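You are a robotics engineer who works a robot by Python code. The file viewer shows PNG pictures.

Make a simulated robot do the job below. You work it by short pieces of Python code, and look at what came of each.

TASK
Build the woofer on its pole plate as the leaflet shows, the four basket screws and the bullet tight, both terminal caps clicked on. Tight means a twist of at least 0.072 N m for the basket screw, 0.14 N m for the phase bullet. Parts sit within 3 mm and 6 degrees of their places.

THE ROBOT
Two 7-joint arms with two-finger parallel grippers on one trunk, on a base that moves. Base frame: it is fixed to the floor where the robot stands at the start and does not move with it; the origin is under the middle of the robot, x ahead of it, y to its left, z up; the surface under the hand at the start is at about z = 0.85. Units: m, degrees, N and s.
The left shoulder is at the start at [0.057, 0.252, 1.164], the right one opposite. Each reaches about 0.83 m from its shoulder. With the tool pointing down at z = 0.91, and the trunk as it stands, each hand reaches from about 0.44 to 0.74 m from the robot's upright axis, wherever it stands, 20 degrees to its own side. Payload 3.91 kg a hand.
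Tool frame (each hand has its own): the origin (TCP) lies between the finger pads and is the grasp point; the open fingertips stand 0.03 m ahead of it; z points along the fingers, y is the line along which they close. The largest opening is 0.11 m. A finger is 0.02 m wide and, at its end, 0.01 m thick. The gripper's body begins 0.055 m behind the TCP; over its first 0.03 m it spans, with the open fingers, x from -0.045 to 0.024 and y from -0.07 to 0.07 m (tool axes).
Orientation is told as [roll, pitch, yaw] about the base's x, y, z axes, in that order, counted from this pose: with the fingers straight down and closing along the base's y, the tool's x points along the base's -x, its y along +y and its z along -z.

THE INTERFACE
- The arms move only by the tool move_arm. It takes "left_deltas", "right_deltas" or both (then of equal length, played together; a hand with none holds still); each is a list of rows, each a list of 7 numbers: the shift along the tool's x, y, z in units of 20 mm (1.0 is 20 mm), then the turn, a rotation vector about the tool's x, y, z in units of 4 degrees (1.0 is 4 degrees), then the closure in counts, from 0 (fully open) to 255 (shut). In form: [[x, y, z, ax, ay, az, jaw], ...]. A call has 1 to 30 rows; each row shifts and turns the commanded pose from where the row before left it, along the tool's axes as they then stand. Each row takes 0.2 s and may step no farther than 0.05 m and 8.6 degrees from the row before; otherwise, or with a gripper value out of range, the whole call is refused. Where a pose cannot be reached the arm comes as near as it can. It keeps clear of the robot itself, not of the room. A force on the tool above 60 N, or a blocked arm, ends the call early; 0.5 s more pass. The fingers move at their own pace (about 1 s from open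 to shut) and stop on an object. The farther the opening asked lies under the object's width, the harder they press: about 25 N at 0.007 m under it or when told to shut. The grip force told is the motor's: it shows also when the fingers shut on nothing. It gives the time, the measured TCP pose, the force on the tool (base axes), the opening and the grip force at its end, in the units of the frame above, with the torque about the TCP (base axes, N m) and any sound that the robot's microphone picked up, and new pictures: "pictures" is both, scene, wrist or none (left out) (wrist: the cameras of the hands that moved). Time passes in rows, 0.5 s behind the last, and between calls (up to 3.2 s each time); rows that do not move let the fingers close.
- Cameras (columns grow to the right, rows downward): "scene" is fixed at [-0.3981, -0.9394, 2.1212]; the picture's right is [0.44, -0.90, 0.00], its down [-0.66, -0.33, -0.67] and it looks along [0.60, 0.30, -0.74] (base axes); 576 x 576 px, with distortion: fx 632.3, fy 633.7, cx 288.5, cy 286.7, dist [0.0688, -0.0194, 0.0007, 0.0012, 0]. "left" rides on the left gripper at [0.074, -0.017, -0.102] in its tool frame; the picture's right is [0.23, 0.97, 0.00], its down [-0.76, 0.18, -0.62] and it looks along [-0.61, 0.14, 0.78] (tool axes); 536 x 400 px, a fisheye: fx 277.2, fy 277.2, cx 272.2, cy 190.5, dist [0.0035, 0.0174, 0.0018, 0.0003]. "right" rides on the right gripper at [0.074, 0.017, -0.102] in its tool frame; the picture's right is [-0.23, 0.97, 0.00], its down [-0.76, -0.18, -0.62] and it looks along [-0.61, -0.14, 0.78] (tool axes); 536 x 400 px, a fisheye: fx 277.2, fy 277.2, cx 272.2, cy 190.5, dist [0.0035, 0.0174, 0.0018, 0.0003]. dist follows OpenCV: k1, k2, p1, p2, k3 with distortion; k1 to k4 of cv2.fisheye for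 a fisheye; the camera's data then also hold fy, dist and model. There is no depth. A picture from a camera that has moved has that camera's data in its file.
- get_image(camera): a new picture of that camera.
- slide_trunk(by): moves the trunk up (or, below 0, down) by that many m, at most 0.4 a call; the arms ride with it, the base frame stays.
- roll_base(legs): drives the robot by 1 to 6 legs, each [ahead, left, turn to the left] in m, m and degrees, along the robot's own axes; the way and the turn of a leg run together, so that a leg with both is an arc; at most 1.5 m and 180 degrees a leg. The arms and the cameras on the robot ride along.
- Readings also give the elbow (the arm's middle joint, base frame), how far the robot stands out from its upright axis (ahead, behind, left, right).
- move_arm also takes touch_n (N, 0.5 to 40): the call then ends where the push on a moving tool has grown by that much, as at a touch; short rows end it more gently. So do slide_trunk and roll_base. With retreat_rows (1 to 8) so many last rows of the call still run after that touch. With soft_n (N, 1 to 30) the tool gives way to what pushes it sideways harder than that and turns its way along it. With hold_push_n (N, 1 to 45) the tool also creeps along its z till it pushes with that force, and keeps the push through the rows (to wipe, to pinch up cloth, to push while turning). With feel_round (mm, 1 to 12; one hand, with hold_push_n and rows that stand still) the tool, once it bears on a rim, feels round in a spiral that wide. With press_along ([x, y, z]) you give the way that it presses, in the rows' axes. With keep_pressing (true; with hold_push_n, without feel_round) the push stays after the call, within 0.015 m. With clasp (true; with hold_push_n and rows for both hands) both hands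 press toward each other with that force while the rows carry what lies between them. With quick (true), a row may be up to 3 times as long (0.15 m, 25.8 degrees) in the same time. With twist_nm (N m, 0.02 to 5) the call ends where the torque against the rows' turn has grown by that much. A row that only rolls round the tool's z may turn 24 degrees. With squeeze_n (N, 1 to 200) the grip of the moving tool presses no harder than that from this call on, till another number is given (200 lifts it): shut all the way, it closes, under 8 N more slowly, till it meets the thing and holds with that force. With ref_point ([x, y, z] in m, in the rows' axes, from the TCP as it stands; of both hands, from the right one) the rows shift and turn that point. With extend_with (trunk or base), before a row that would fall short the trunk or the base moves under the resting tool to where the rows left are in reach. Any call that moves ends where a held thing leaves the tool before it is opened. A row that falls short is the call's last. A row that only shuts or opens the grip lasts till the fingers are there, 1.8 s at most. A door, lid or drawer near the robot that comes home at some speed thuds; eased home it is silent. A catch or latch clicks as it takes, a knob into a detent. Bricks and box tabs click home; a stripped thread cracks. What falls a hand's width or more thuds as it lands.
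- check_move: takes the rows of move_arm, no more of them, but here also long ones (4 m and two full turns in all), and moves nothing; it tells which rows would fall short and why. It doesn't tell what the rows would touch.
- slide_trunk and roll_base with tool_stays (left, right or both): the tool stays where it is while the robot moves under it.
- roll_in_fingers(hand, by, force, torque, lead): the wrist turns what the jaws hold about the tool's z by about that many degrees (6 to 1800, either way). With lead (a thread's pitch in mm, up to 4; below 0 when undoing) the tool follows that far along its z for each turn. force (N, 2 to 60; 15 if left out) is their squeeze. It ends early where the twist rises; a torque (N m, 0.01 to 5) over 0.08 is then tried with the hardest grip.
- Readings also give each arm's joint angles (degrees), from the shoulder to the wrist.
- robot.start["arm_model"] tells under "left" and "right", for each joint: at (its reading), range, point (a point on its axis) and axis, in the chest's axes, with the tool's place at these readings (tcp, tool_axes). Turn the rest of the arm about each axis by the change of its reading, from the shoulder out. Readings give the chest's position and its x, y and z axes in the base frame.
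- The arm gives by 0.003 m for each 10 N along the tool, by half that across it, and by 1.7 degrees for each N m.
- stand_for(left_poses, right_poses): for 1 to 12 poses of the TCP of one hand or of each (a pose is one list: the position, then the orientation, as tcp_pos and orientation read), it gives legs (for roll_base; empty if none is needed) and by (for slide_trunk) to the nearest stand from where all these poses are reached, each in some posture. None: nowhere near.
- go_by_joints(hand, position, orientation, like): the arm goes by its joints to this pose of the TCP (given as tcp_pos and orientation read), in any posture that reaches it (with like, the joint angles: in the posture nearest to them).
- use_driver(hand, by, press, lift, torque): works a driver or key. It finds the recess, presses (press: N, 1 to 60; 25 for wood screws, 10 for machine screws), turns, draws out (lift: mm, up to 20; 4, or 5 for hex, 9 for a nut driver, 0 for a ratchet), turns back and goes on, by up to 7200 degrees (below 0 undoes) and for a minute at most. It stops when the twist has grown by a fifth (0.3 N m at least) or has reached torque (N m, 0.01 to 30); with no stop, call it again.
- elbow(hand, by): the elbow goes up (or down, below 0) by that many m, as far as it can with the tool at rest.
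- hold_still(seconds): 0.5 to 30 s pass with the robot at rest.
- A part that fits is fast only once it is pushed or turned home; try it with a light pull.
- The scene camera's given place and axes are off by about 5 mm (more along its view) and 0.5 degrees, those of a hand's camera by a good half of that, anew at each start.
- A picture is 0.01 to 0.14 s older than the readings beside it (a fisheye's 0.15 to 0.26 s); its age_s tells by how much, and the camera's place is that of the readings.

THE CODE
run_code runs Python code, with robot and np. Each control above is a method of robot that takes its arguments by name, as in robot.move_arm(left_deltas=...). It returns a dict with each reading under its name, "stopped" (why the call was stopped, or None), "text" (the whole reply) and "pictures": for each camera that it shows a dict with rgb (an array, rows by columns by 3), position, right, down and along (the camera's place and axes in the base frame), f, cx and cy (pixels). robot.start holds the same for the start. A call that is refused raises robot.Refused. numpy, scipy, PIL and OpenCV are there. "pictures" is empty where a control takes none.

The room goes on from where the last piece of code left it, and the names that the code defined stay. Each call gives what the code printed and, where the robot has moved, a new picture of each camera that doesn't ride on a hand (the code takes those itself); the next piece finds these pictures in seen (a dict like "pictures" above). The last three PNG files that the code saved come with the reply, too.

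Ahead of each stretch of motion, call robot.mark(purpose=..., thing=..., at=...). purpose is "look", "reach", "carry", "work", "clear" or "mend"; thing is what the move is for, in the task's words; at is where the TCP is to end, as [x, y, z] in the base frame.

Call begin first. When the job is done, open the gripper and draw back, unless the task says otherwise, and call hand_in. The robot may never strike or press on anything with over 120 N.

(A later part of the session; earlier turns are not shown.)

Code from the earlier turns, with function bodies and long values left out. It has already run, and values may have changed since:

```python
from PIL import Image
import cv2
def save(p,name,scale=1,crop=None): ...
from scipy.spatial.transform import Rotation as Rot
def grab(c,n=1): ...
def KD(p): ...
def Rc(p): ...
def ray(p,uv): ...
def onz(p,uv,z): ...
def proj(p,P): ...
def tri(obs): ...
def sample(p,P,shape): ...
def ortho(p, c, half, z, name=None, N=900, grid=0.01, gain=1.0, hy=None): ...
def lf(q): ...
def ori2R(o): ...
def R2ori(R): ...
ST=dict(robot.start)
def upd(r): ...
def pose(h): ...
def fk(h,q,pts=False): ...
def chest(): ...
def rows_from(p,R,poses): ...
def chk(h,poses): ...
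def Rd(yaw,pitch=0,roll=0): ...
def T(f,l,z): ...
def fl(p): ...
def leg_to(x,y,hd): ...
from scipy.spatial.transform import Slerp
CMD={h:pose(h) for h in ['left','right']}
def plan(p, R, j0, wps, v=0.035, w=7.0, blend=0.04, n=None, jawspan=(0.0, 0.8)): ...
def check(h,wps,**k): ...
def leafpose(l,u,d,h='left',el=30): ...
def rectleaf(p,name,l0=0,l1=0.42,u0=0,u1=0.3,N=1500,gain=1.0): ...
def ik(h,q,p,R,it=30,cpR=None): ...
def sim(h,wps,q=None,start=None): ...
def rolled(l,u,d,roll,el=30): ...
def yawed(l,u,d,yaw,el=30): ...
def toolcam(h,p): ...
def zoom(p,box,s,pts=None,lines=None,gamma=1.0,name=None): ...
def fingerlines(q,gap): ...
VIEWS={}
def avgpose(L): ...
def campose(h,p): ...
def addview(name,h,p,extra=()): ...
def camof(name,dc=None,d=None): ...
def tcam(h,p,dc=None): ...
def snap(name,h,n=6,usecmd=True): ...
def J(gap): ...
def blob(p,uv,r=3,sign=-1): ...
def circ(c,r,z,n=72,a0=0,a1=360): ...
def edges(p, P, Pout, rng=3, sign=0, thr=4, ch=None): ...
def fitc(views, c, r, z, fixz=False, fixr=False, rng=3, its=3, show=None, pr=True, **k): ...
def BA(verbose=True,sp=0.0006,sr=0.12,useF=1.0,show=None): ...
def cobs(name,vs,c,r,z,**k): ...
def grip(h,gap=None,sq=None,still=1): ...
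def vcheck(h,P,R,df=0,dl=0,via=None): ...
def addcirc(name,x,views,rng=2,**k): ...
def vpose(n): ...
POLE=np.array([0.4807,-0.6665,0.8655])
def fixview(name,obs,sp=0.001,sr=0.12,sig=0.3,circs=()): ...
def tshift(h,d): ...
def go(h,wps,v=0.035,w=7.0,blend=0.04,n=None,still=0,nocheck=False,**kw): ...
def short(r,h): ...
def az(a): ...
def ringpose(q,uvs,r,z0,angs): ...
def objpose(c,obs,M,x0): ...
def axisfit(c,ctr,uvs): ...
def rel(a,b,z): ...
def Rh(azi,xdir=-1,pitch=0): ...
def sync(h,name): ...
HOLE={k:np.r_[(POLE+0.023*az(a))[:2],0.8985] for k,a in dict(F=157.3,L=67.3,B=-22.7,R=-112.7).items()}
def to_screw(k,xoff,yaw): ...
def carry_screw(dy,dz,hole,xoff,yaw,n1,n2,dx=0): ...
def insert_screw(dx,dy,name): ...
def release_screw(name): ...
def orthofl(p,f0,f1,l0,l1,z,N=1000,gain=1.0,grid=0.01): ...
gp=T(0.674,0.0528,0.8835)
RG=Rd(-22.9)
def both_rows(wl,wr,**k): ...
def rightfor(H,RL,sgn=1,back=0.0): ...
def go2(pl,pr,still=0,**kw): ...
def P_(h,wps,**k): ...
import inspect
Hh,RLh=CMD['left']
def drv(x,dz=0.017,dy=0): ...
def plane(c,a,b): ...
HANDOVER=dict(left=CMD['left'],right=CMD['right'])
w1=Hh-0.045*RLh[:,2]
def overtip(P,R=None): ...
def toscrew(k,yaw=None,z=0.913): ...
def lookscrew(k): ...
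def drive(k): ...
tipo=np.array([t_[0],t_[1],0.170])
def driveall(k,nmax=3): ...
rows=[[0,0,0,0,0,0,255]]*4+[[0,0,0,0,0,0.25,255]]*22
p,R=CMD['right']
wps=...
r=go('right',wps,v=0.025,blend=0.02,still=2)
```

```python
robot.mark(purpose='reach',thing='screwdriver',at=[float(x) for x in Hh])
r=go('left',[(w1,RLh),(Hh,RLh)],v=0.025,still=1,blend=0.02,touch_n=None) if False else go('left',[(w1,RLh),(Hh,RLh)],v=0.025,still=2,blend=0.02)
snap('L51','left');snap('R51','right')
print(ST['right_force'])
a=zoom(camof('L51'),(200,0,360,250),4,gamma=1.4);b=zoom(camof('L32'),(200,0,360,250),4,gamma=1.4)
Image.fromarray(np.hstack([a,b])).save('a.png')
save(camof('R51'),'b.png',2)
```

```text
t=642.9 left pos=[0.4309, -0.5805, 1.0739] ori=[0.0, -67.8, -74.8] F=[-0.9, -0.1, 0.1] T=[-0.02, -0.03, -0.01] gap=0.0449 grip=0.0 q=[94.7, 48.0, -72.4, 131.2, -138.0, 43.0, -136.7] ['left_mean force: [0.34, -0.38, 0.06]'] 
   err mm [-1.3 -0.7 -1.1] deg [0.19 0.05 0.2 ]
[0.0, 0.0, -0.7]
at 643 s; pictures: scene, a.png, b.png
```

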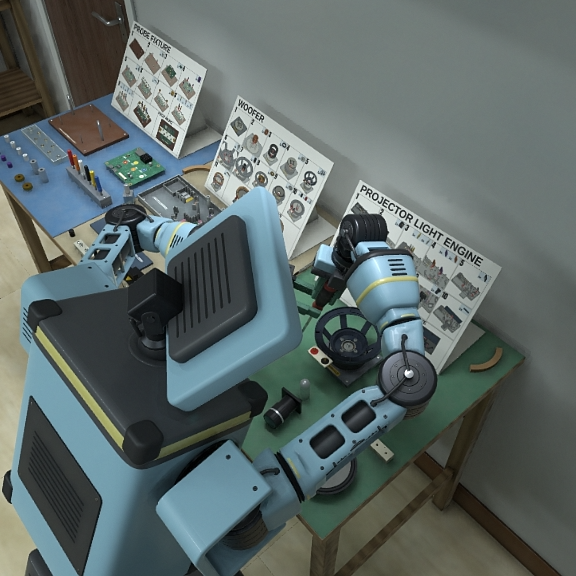

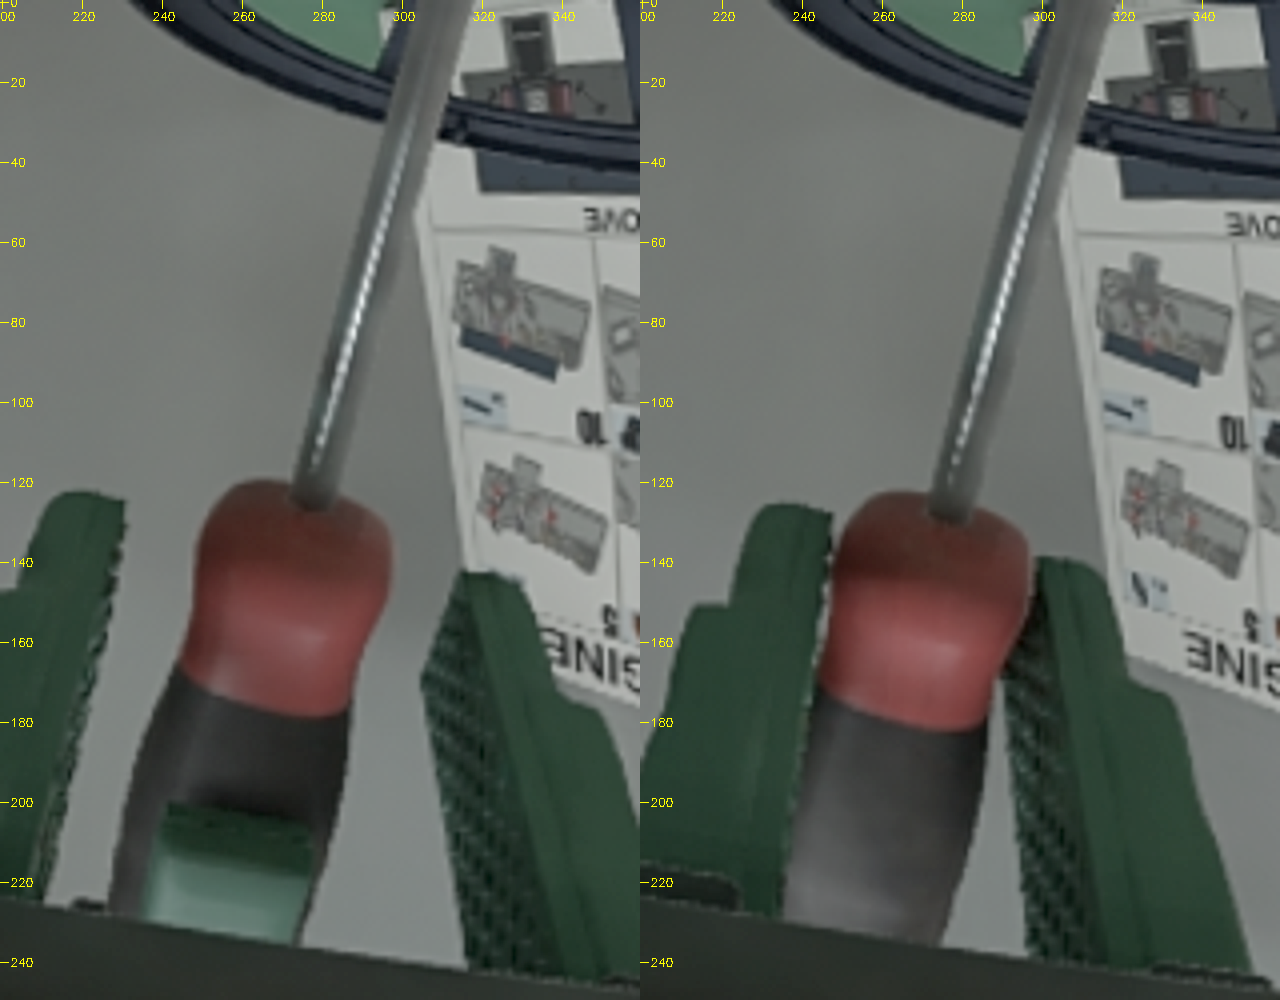

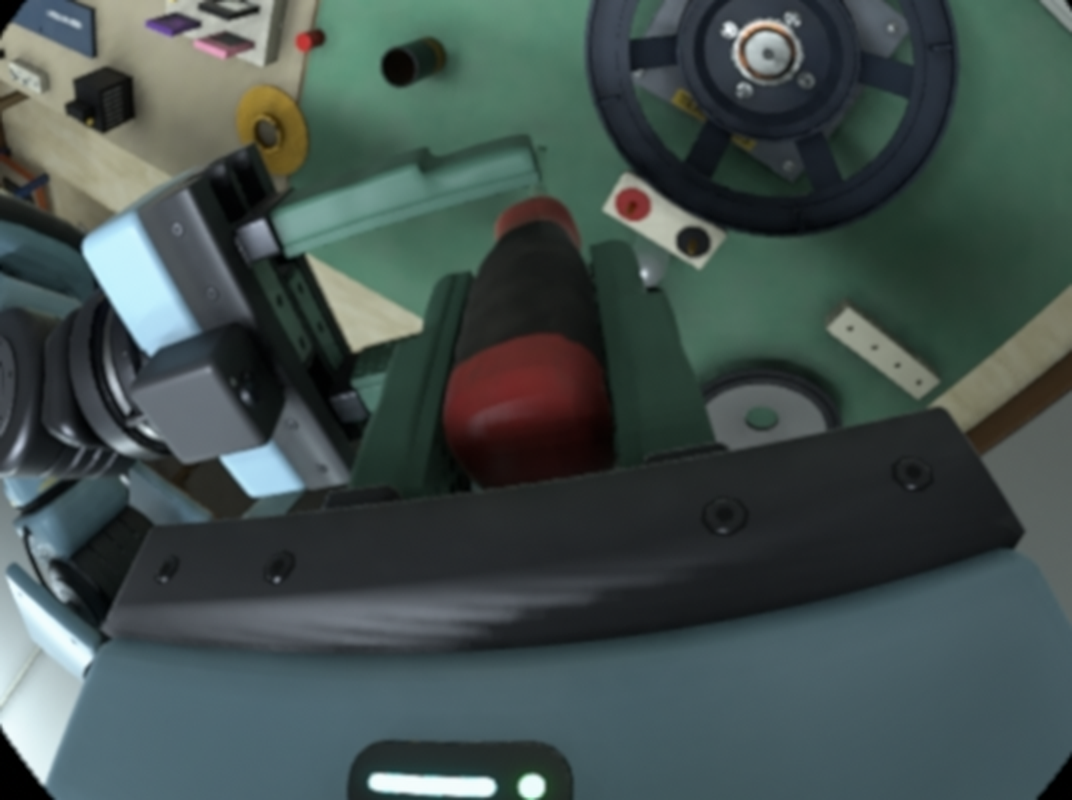

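```python
r=grip('left',sq=200,still=1);short(r,'right')
pre2=HANDOVER['right'][0]-0.085*HANDOVER['right'][1][:,2]
robot.mark(purpose='clear',thing='screwdriver',at=[float(x) for x in pre2])
r=grip('right',gap=0.048,still=0)
r=go('right',[(pre2,HANDOVER['right'][1])],v=0.028,still=1);short(r,'left')
snap('L52','left');snap('R52','right')
a=zoom(camof('L52'),(200,0,360,250),4,gamma=1.4);b=zoom(camof('L32'),(200,0,360,250),4,gamma=1.4)
Image.fromarray(np.hstack([a,b])).save('a.png')
save(camof('R52'),'b.png',2)
print(gp,R2ori(RG),fl(Hh))
def slerp(Ra,Rb,t): return Slerp([0,1],Rot.from_matrix([Ra,Rb]))(t).as_matrix()
wl=[(T(0.66,-0.25,1.07),slerp(RLh,RG,0.22)),(T(0.67,-0.03,1.03),slerp(RLh,RG,0.85)),(gp+[0,0,0.11],RG),(gp+[0,0,0.03],RG)]
check('left',wl);sim('left',wl)
for q,Rq,_ in P_('left',wl):
    t=q+Rq@np.array([0.118,0,0.025]);e=q+Rq@np.array([-0.089,0,0.014]);print(np.round(fl(q),3),np.round(fl(t),3),np.round(fl(e),3))
```

```text
t=643.7 left pos=[0.431, -0.5804, 1.0739] ori=[0.0, -67.8, -74.8] F=[-0.5, -0.1, -0.4] T=[0.0, -0.02, 0.0] gap=0.0264 grip=25.0 q=[94.7, 48.1, -72.4, 131.2, -138.0, 43.0, -136.7] ['left_mean force: [-0.04, -0.08, 0.29]'] 
t=643.7 right pos=[0.4388, -0.6166, 1.1139] ori=[-18.5, 0.1, -165.0] F=[0.0, 0.2, -0.4] T=[0.0, 0.0, 0.01] gap=0.0290 grip=24.9 q=[122.7, 11.2, -80.1, 74.8, -68.2, 94.6, 29.5] ['right_mean force: [-0.19, 0.03, -1.01]'] 
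t=644.3 right pos=[0.4388, -0.6166, 1.1139] ori=[-18.5, 0.2, -165.0] F=[-1.0, -0.2, -0.2] T=[-0.04, 0.01, 0.02] gap=0.0482 grip=0.0 q=[122.7, 11.2, -80.0, 74.8, -68.2, 94.6, 29.5] ['right_mean force: [0.2, -0.28, -0.6]'] 
t=645.6 right pos=[0.4455, -0.6427, 1.1949] ori=[-18.5, 0.2, -165.0] F=[-0.1, -0.3, 0.1] T=[-0.01, -0.01, -0.01] gap=0.0482 grip=0.1 q=[129.7, 9.4, -76.7, 63.8, -64.5, 103.7, 25.0]  
   err mm [-0.2 -0.7 -0.9] deg [ 0.2  -0.01  0.06]
t=645.6 left pos=[0.431, -0.5804, 1.0737] ori=[-0.1, -67.8, -74.8] F=[-0.3, -0.4, -0.3] T=[0.07, -0.01, 0.02] gap=0.0264 grip=25.1 q=[94.7, 48.1, -72.4, 131.2, -138.0, 43.0, -136.7]  
[ 0.6422 -0.2114  0.8835] [  0.    0.  -22.9] [ 0.6225 -0.3681]
left 18 every row is in reach
   [ 103.   61.  -74.  125. -109.   47. -150.] 0.0
   [ 113.   65.  -80.   98.  -90.   89. -154.] 0.0002
   [ 111.   64.  -83.   83.  -92.   94. -161.] 0.0001
   [ 104.   64.  -86.   82.  -94.   84. -162.] 0.0001
[ 0.626 -0.358] [ 0.61 -0.34] [ 0.656 -0.395]
[ 0.635 -0.328] [ 0.612 -0.308] [ 0.672 -0.366]
[ 0.645 -0.296] [ 0.613 -0.273] [ 0.689 -0.334]
[ 0.655 -0.264] [ 0.614 -0.239] [ 0.704 -0.302]
[ 0.66  -0.234] [ 0.609 -0.208] [ 0.717 -0.271]
[ 0.662 -0.205] [ 0.6   -0.178] [ 0.726 -0.241]
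[ 0.663 -0.177] [ 0.591 -0.15 ] [ 0.734 -0.211]
[ 0.665 -0.149] [ 0.583 -0.123] [ 0.741 -0.18 ]
[ 0.666 -0.121] [ 0.575 -0.097] [ 0.747 -0.148]
[ 0.667 -0.092] [ 0.569 -0.071] [ 0.752 -0.115]
[ 0.668 -0.064] [ 0.563 -0.047] [ 0.756 -0.082]
[ 0.67  -0.035] [ 0.559 -0.023] [ 0.759 -0.048]
[ 0.671 -0.005] [0.557 0.003] [ 0.761 -0.014]
[0.673 0.025] [0.556 0.029] [0.762 0.021]
[0.674 0.045] [0.556 0.046] [0.763 0.045]
[0.674 0.053] [0.556 0.053] [0.763 0.052]
[0.674 0.053] [0.556 0.053] [0.763 0.052]
[0.674 0.053] [0.556 0.053] [0.763 0.052]
at 646 s; pictures: scene, a.png, b.png
```

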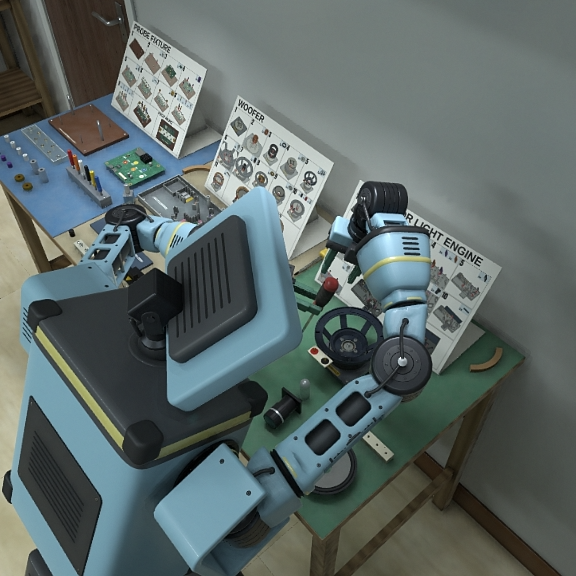

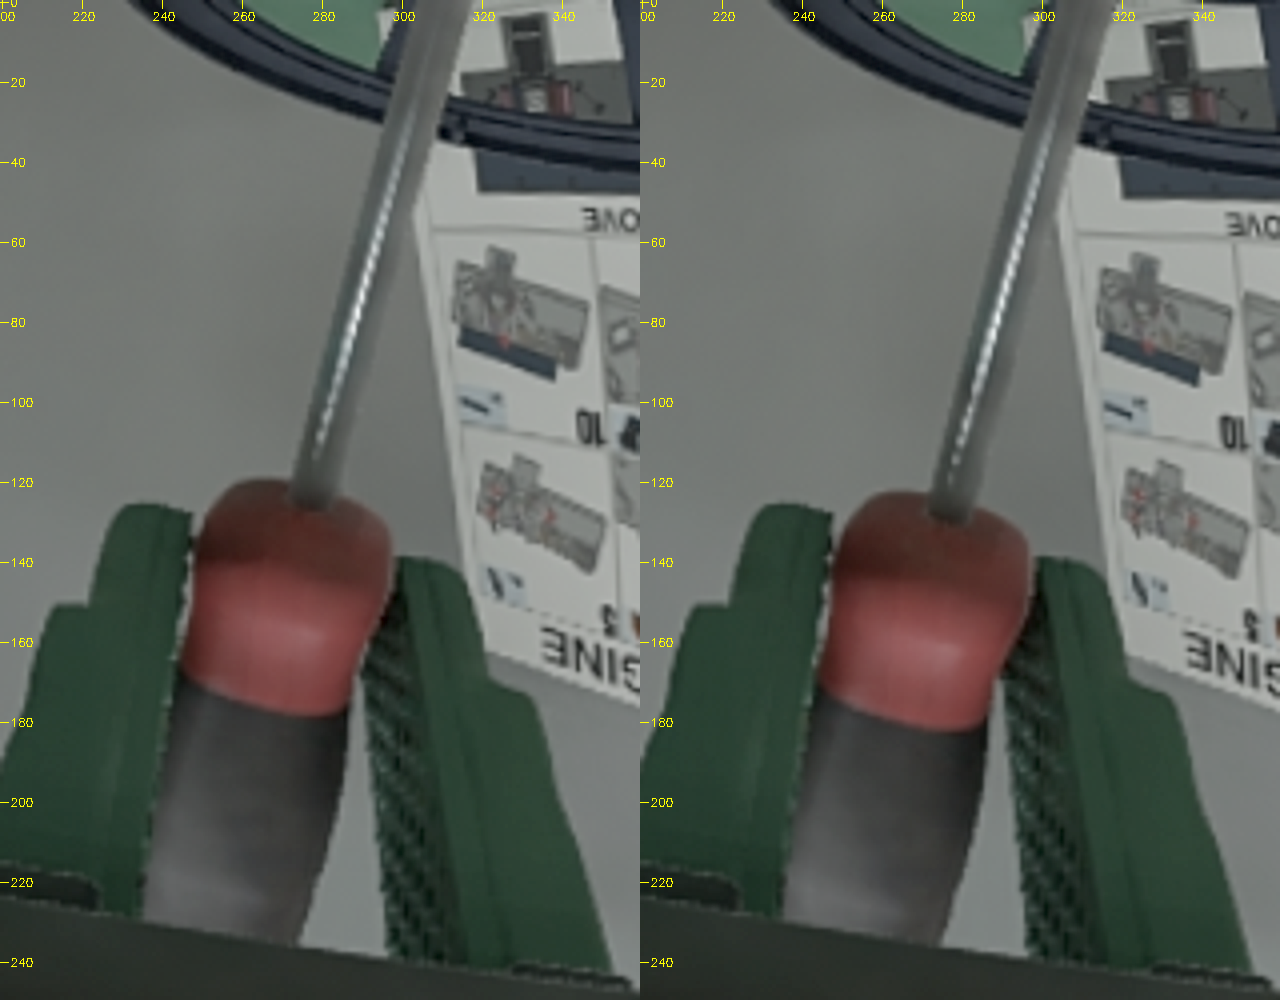

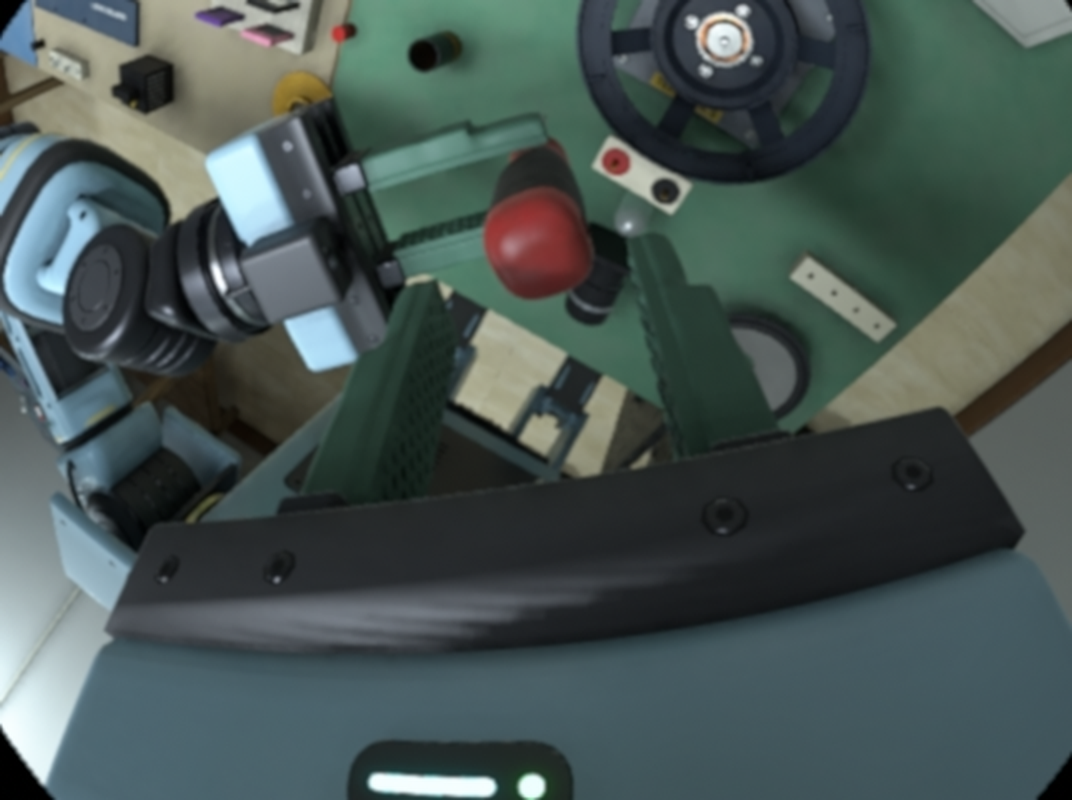

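```python
wl=[(T(0.66,-0.25,1.07),slerp(RLh,RG,0.22)),(T(0.67,-0.03,1.03),slerp(RLh,RG,0.85)),(gp+[0,0,0.10],RG),(gp+[0,0,0.025],RG)]
robot.mark(purpose='carry',thing='screwdriver',at=[float(x) for x in gp])
r=go('left',wl,still=2)
snap('L53','left');snap('R53','right');snap('sc53','scene')
save(camof('L53'),'a.png',2);save(camof('R53'),'b.png',2)
```

```text
t=649.7 left pos=[0.6395, -0.2094, 0.9073] ori=[0.1, 0.2, -23.0] F=[-0.3, 0.4, 0.6] T=[-0.06, 0.01, -0.02] gap=0.0264 grip=25.1 q=[104.3, 64.2, -86.9, 82.6, -93.7, 83.8, -161.5] ['left_mean force: [0.29, 0.12, -0.24]'] 
   err mm [-2.7  2.  -1.2] deg [ 0.17  0.15 -0.1 ]
at 650 s; pictures: scene, a.png, b.png
```

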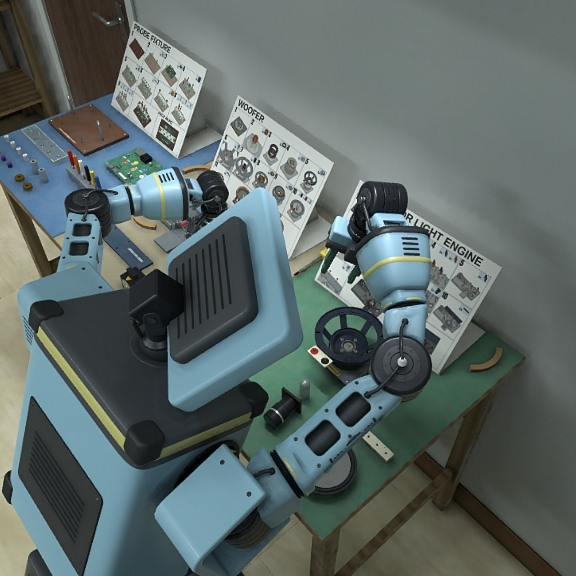

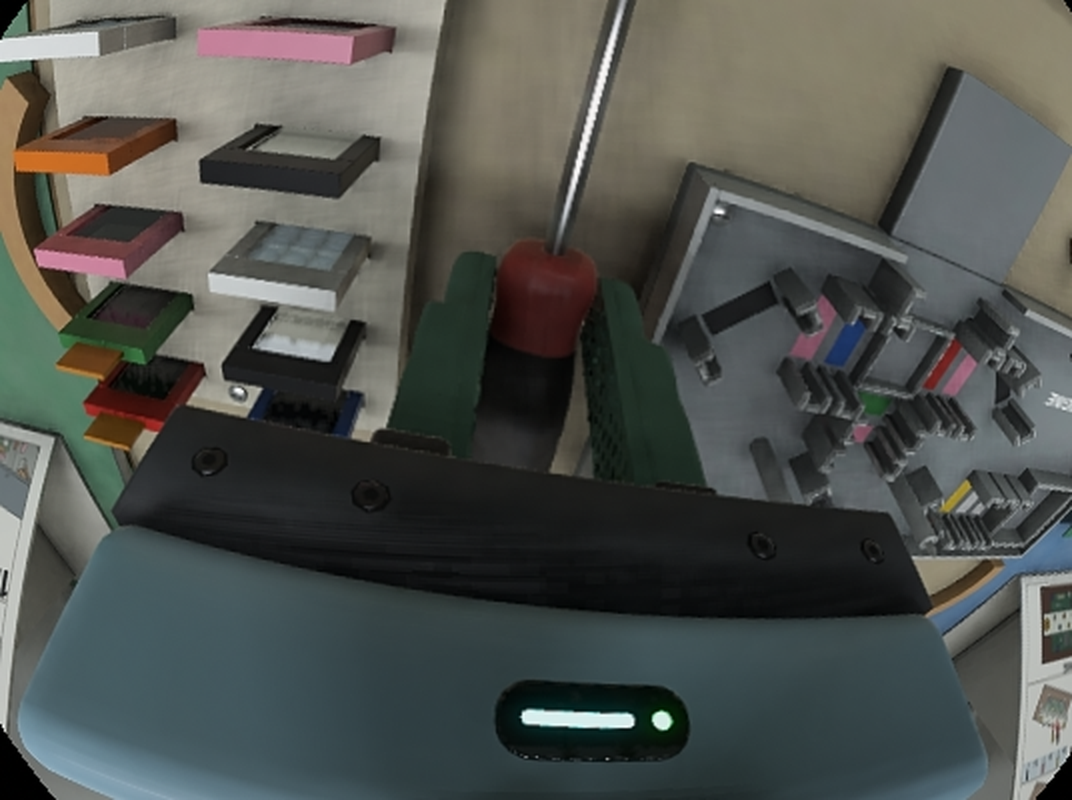

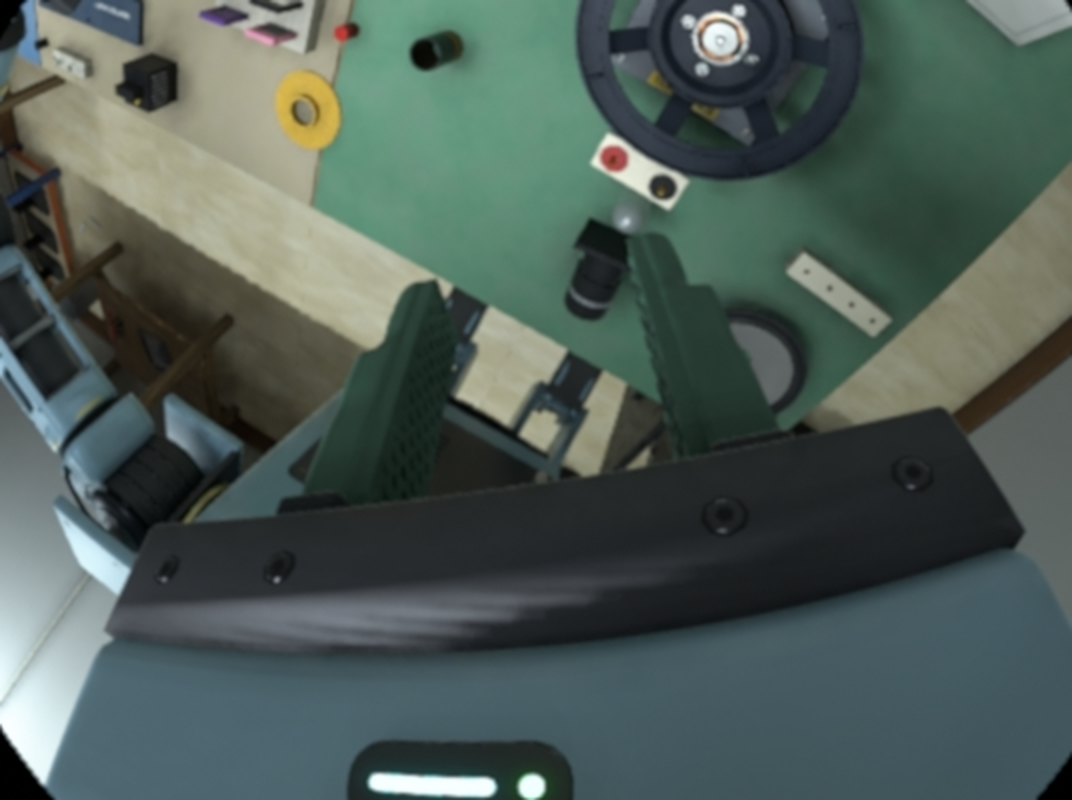

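```python
r=go('left',[(gp+[0,0,-0.001],RG)],v=0.005,touch_n=3)
print(CMD['left'][0])
snap('L54','left');save(camof('L54'),'a.png',2)
```

```text
t=651.7 left pos=[0.6405, -0.2098, 0.8862] ori=[0.1, 0.2, -23.0] F=[-1.1, 0.4, 1.5] T=[0.02, 0.01, 0.01] gap=0.0264 grip=24.7 q=[102.0, 63.5, -87.2, 81.6, -94.4, 81.2, -161.8] ["stopped in row 7 (left hand): the force on the tool changed by as much as was asked; the commanded pose now lies on the row's line, as far along as the tool got"] 
   err mm [-1.7  1.6  3.7] deg [ 0.17  0.15 -0.1 ]
[ 0.6422 -0.2114  0.8862]
at 652 s; pictures: scene, a.png
```

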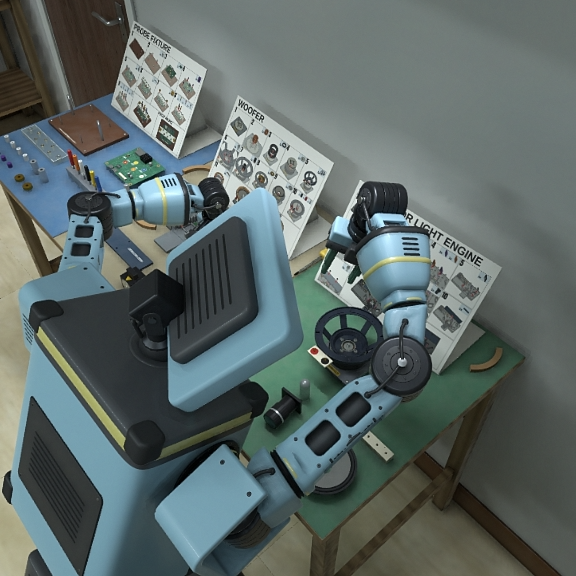

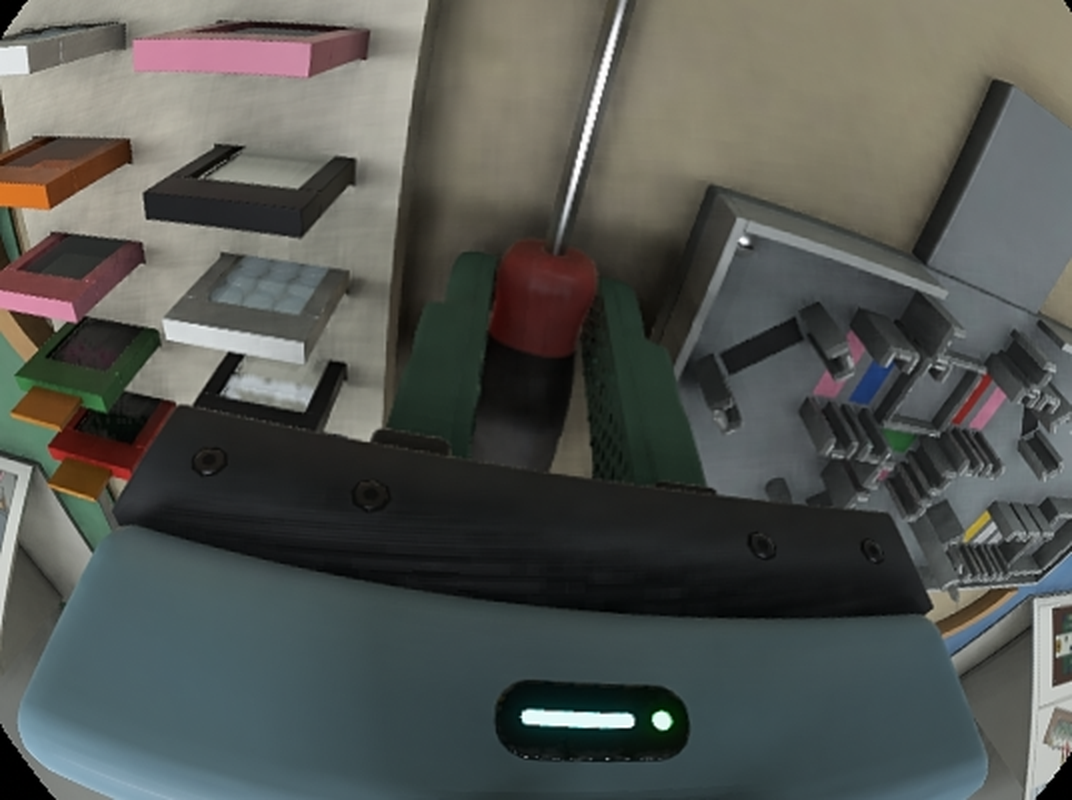

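```python
p,R=CMD['left']
robot.mark(purpose='clear',thing='screwdriver',at=[float(x) for x in p+[0,0,0.09]])
r=go('left',[(p-[0,0,0.0012],R)],n=1)
r=grip('left',gap=0.036,still=1)
r=go('left',[(p+[0,0,0.09],R)],still=2)
snap('L55','left');save(camof('L55'),'a.png',2)
for n in VIEWS:
    c=camof(n);uv=proj(c,[[0.445,-0.45,0.88]])[0];d=np.linalg.norm(np.array([0.445,-0.45,0.88])-c['position'])
    if n[0]in'LR' and 10<uv[0]<526 and 10<uv[1]<220 and d<0.33: print(n,np.round(uv),round(d,3))
```

```text
t=652.1 left pos=[0.6405, -0.2098, 0.8862] ori=[0.1, 0.2, -23.0] F=[0.0, -0.1, 2.1] T=[0.03, 0.01, 0.04] gap=0.0264 grip=25.0 q=[102.0, 63.5, -87.2, 81.6, -94.4, 81.2, -161.8]  
   err mm [-1.7  1.6  1.2] deg [ 0.17  0.15 -0.1 ]
t=652.9 left pos=[0.6388, -0.2102, 0.8851] ori=[0.1, 0.2, -23.0] F=[-0.7, 0.0, 0.3] T=[0.0, 0.0, 0.01] gap=0.0358 grip=0.1 q=[101.9, 63.5, -87.3, 81.6, -94.4, 81.0, -161.7] ['left_mean force: [0.3, -0.21, 0.46]'] 
t=654.4 left pos=[0.6397, -0.2109, 0.9768] ori=[0.1, 0.2, -23.0] F=[-0.1, -0.5, -0.1] T=[0.03, 0.03, -0.02] gap=0.0358 grip=0.0 q=[109.7, 64.7, -82.8, 83.8, -92.4, 92.9, -161.1] ['left_mean force: [0.25, 0.26, 0.36]'] 
   err mm [-2.5  0.5  0.6] deg [ 0.17  0.15 -0.1 ]
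L5 [453. 197.] 0.326
L6 [466. 218.] 0.309
L14 [502. 169.] 0.295
L15 [524. 190.] 0.277
L16 [308. 195.] 0.246
L18 [313. 209.] 0.23
at 654 s; pictures: scene, a.png
```

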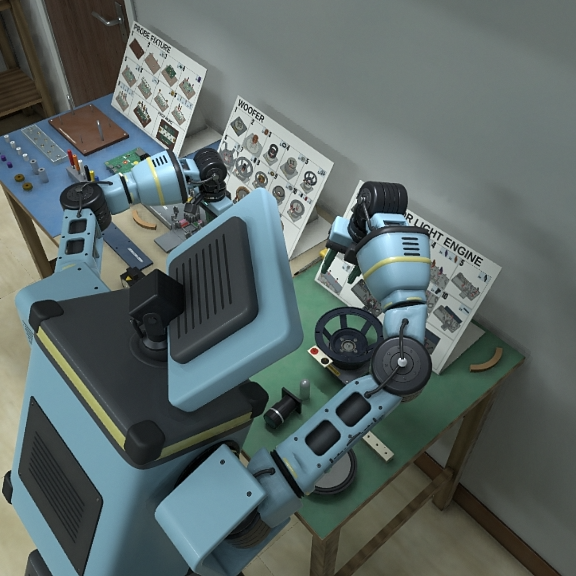

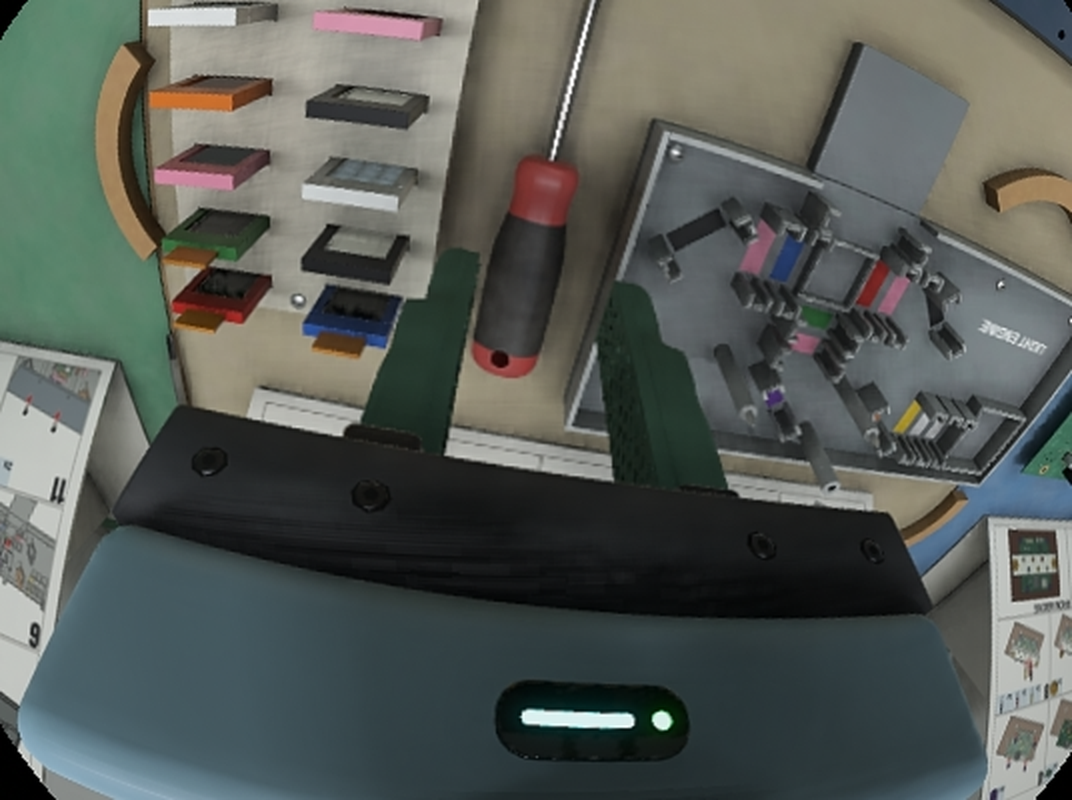

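```python
def crops(names,P,half=30,s=8,gamma=1.5,pts=None,lines=None,name='a.png',cols=2):
    ims=[]
    for n in names:
        c=camof(n) if isinstance(n,str) else n
        uv=proj(c,[P])[0];x,y=int(uv[0]),int(uv[1])
        im=zoom(c,(x-half,y-half,x+half,y+half),s,gamma=gamma,pts=None if pts is None else proj(c,pts),lines=None if lines is None else [proj(c,L) for L in lines])
        cv2.putText(im,n if isinstance(n,str) else '',(30,im.shape[0]-10),0,.6,(255,255,255),2);ims.append(im)
    while len(ims)%cols: ims.append(np.zeros_like(ims[0]))
    Image.fromarray(np.vstack([np.hstack(ims[i:i+cols]) for i in range(0,len(ims),cols)])).save(name)
crops(['L16','L18','L5','R50'],[0.445,-0.45,0.875],half=34,s=8)
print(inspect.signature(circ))
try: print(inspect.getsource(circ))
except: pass
save(camof('L16'),'b.png',2)
```

```text
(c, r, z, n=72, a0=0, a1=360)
at 654 s; pictures: a.png, b.png
```

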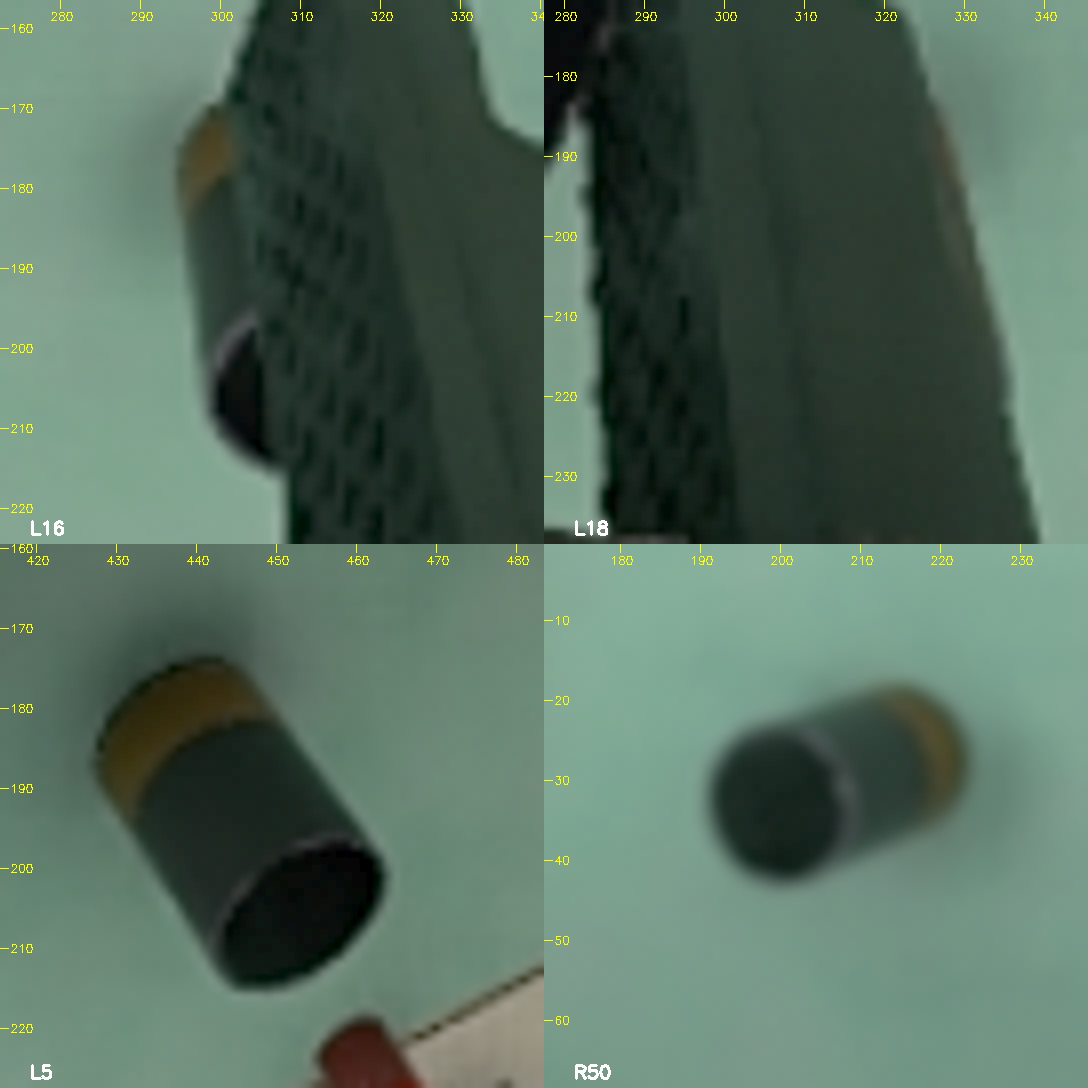

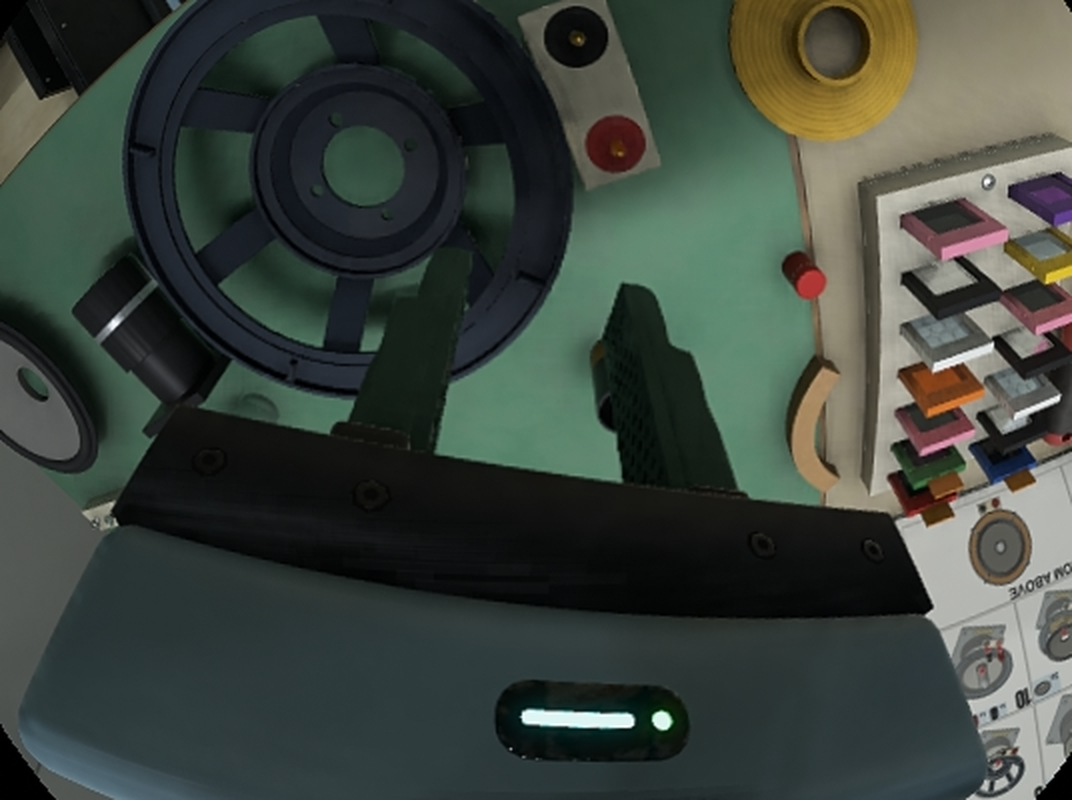

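```python
X,res=tri([(camof('L5'),(452.9,205.9)),(camof('R50'),(200.4,33.0))]);print(X,res)
c5=camof('L5')
print('top r',np.linalg.norm(onz(c5,(463.5,200.5),X[2])-onz(c5,(442.3,211),X[2]))/2)
r0=0.0125
crops(['L5','R50','L6','L14'],X-[0,0,0.02],half=34,s=8,lines=[circ(X[:2],r0,X[2]),circ(X[:2],r0,0.849),circ(X[:2],r0,0.861)])
SP=np.array([0.385,-0.287,0.855])
l=[]
for n in VIEWS:
    c=camof(n);uv=proj(c,[SP])[0];d=np.linalg.norm(SP-c['position'])
    if n[0]in'LR' and 10<uv[0]<526 and 10<uv[1]<220 and d<0.42: print(n,np.round(uv),round(d,3))
```

```text
[ 0.4508 -0.451   0.8898] [array([-0.5,  0. ]), array([-0.2,  0.4])]
top r 0.01357612569494065
L16 [413.  16.] 0.239
L17 [456.  23.] 0.193
L18 [428.  17.] 0.223
L19 [454.  23.] 0.194
L20 [497.  76.] 0.263
L22 [513.  84.] 0.249
at 654 s; pictures: a.png
```

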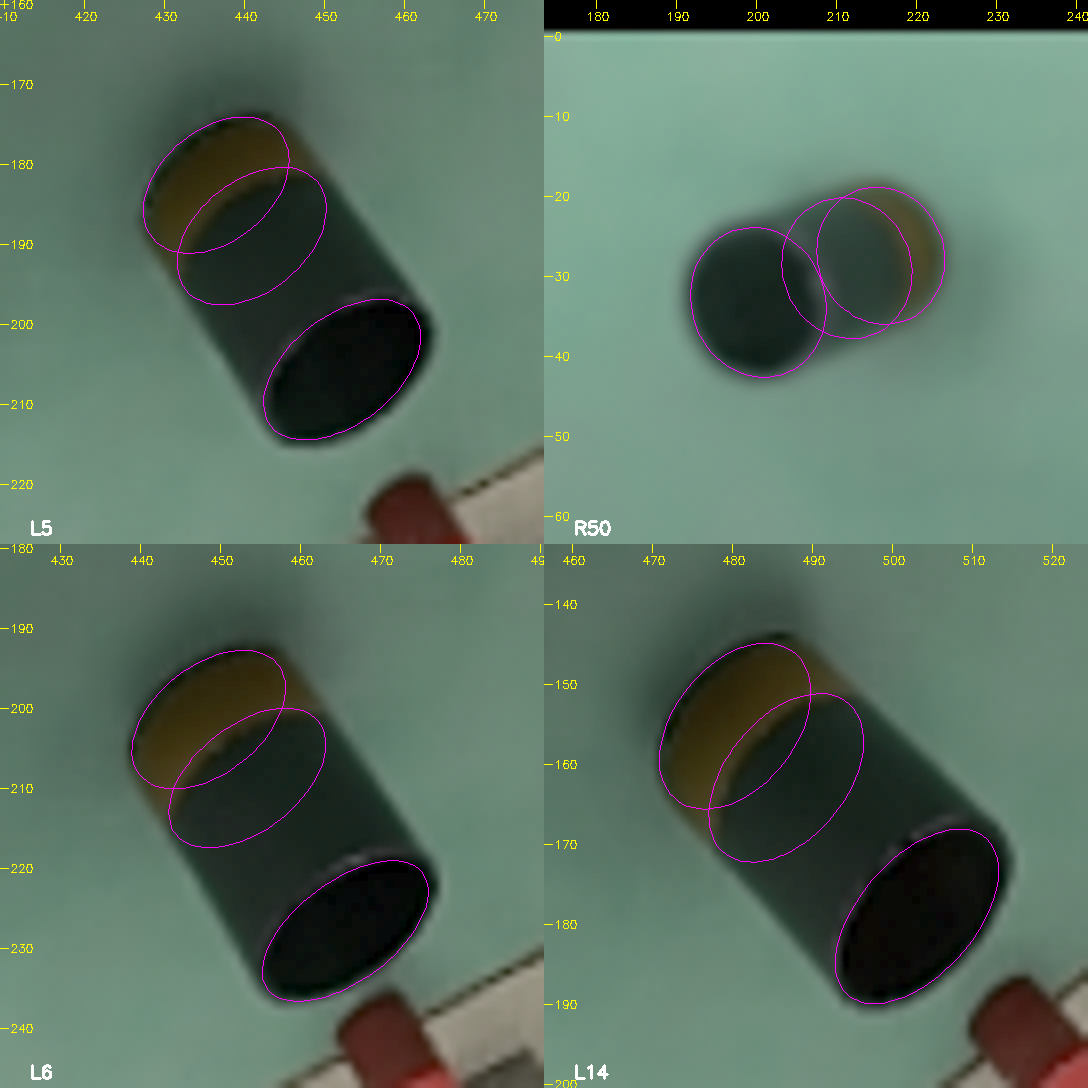

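```python
COIL=np.array([0.4510,-0.4506,0.890])
CN=np.array([0.2,-0.72,0.87])
for n in VIEWS:
    c=camof(n);uv=proj(c,[CN])[0];d=np.linalg.norm(CN-c['position'])
    if n[0]in'LR' and 30<uv[0]<506 and 20<uv[1]<200 and d<0.45: print(n,np.round(uv),round(d,3),np.round(c['position'],3))
crops(['sc0','sc53'],CN,half=45,s=7,name='b.png',gamma=1.3)
crops(['L16','L20'],SP+[0.01,0,0],half=55,s=6,name='c.png',gamma=1.3)
```

```text
L1 [128.  25.] 0.419 [ 0.223 -0.529  1.242]
R21 [ 44. 111.] 0.183 [ 0.329 -0.764  0.993]
R22 [61. 98.] 0.195 [ 0.328 -0.765  1.01 ]
R26 [31. 87.] 0.183 [ 0.323 -0.78   0.992]
R27 [49. 77.] 0.195 [ 0.323 -0.779  1.009]
Rb2 [500.  68.] 0.43 [ 0.505 -0.745  1.173]
Rb3 [461. 162.] 0.45 [ 0.537 -0.736  1.168]
R41 [467. 140.] 0.447 [ 0.524 -0.706  1.178]
at 654 s; pictures: b.png, c.png
```

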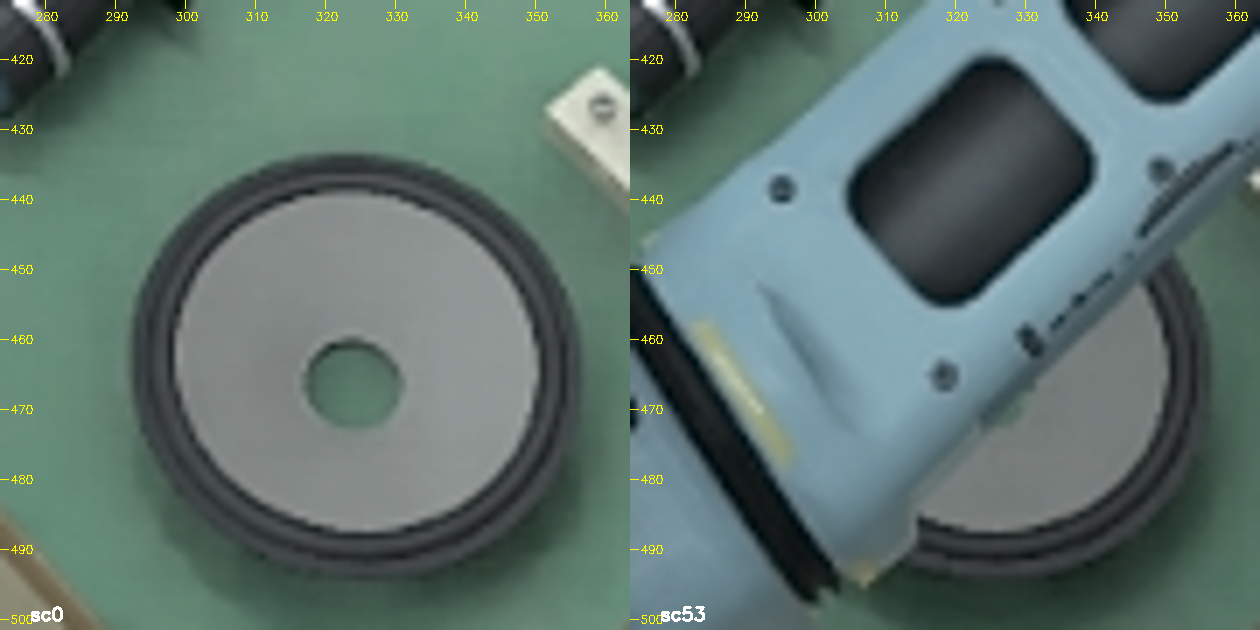

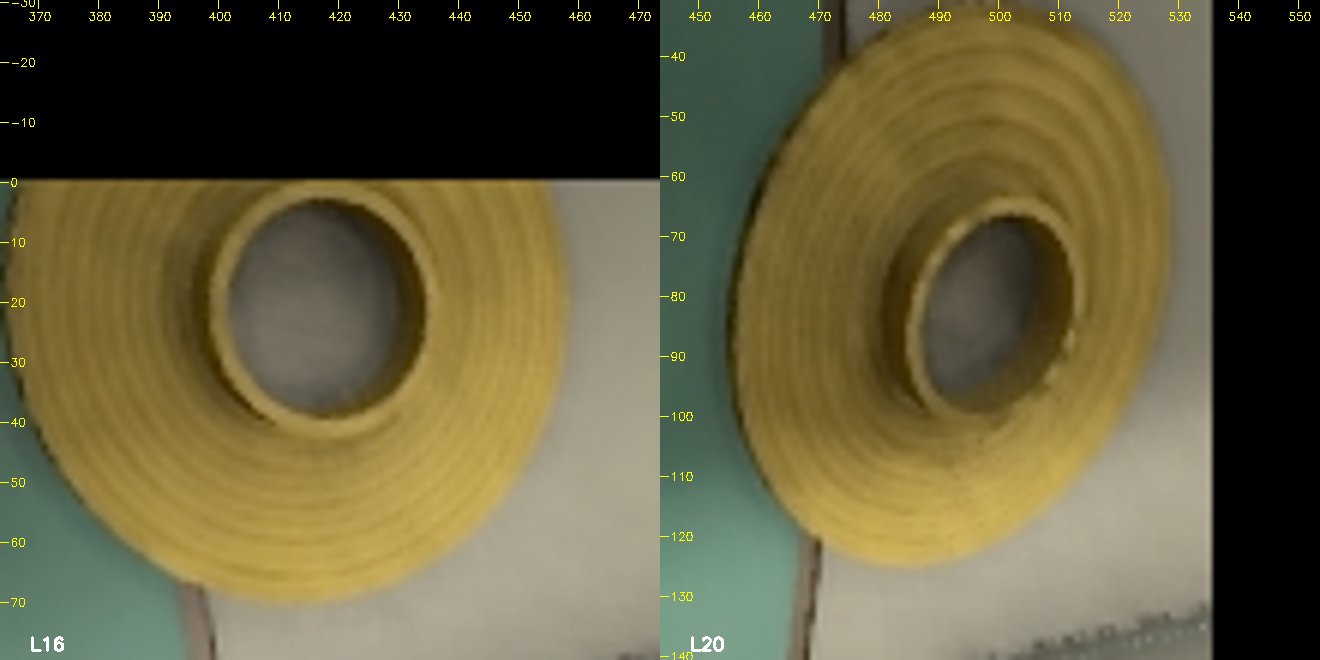

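```python
a=zoom(camof('R22'),(0,10,160,230),4,gamma=1.5);b=zoom(camof('R27'),(0,0,160,220),4,gamma=1.5)
Image.fromarray(np.hstack([a,b])).save('a.png')
crops(['L1','L16'],CN,half=55,s=6,name='b.png',gamma=1.4)
# leaflet views
LC=T(0.817+0.075,0.13,0.85+0.13)
for n in VIEWS:
    c=camof(n);uv=proj(c,[LC])[0];d=np.linalg.norm(LC-c['position'])
    if n[0]in'LR' and 30<uv[0]<506 and 20<uv[1]<230 and d<0.6: print(n,np.round(uv),round(d,3))
import os;print([f for f in os.listdir('.') if f.endswith('png')])
```

```text
LB [166. 148.] 0.221
LA [390.  84.] 0.245
['r.png', 'a.png', 'c.png', 's.png', 'l.png', 'b.png']
at 654 s; pictures: a.png, b.png
```

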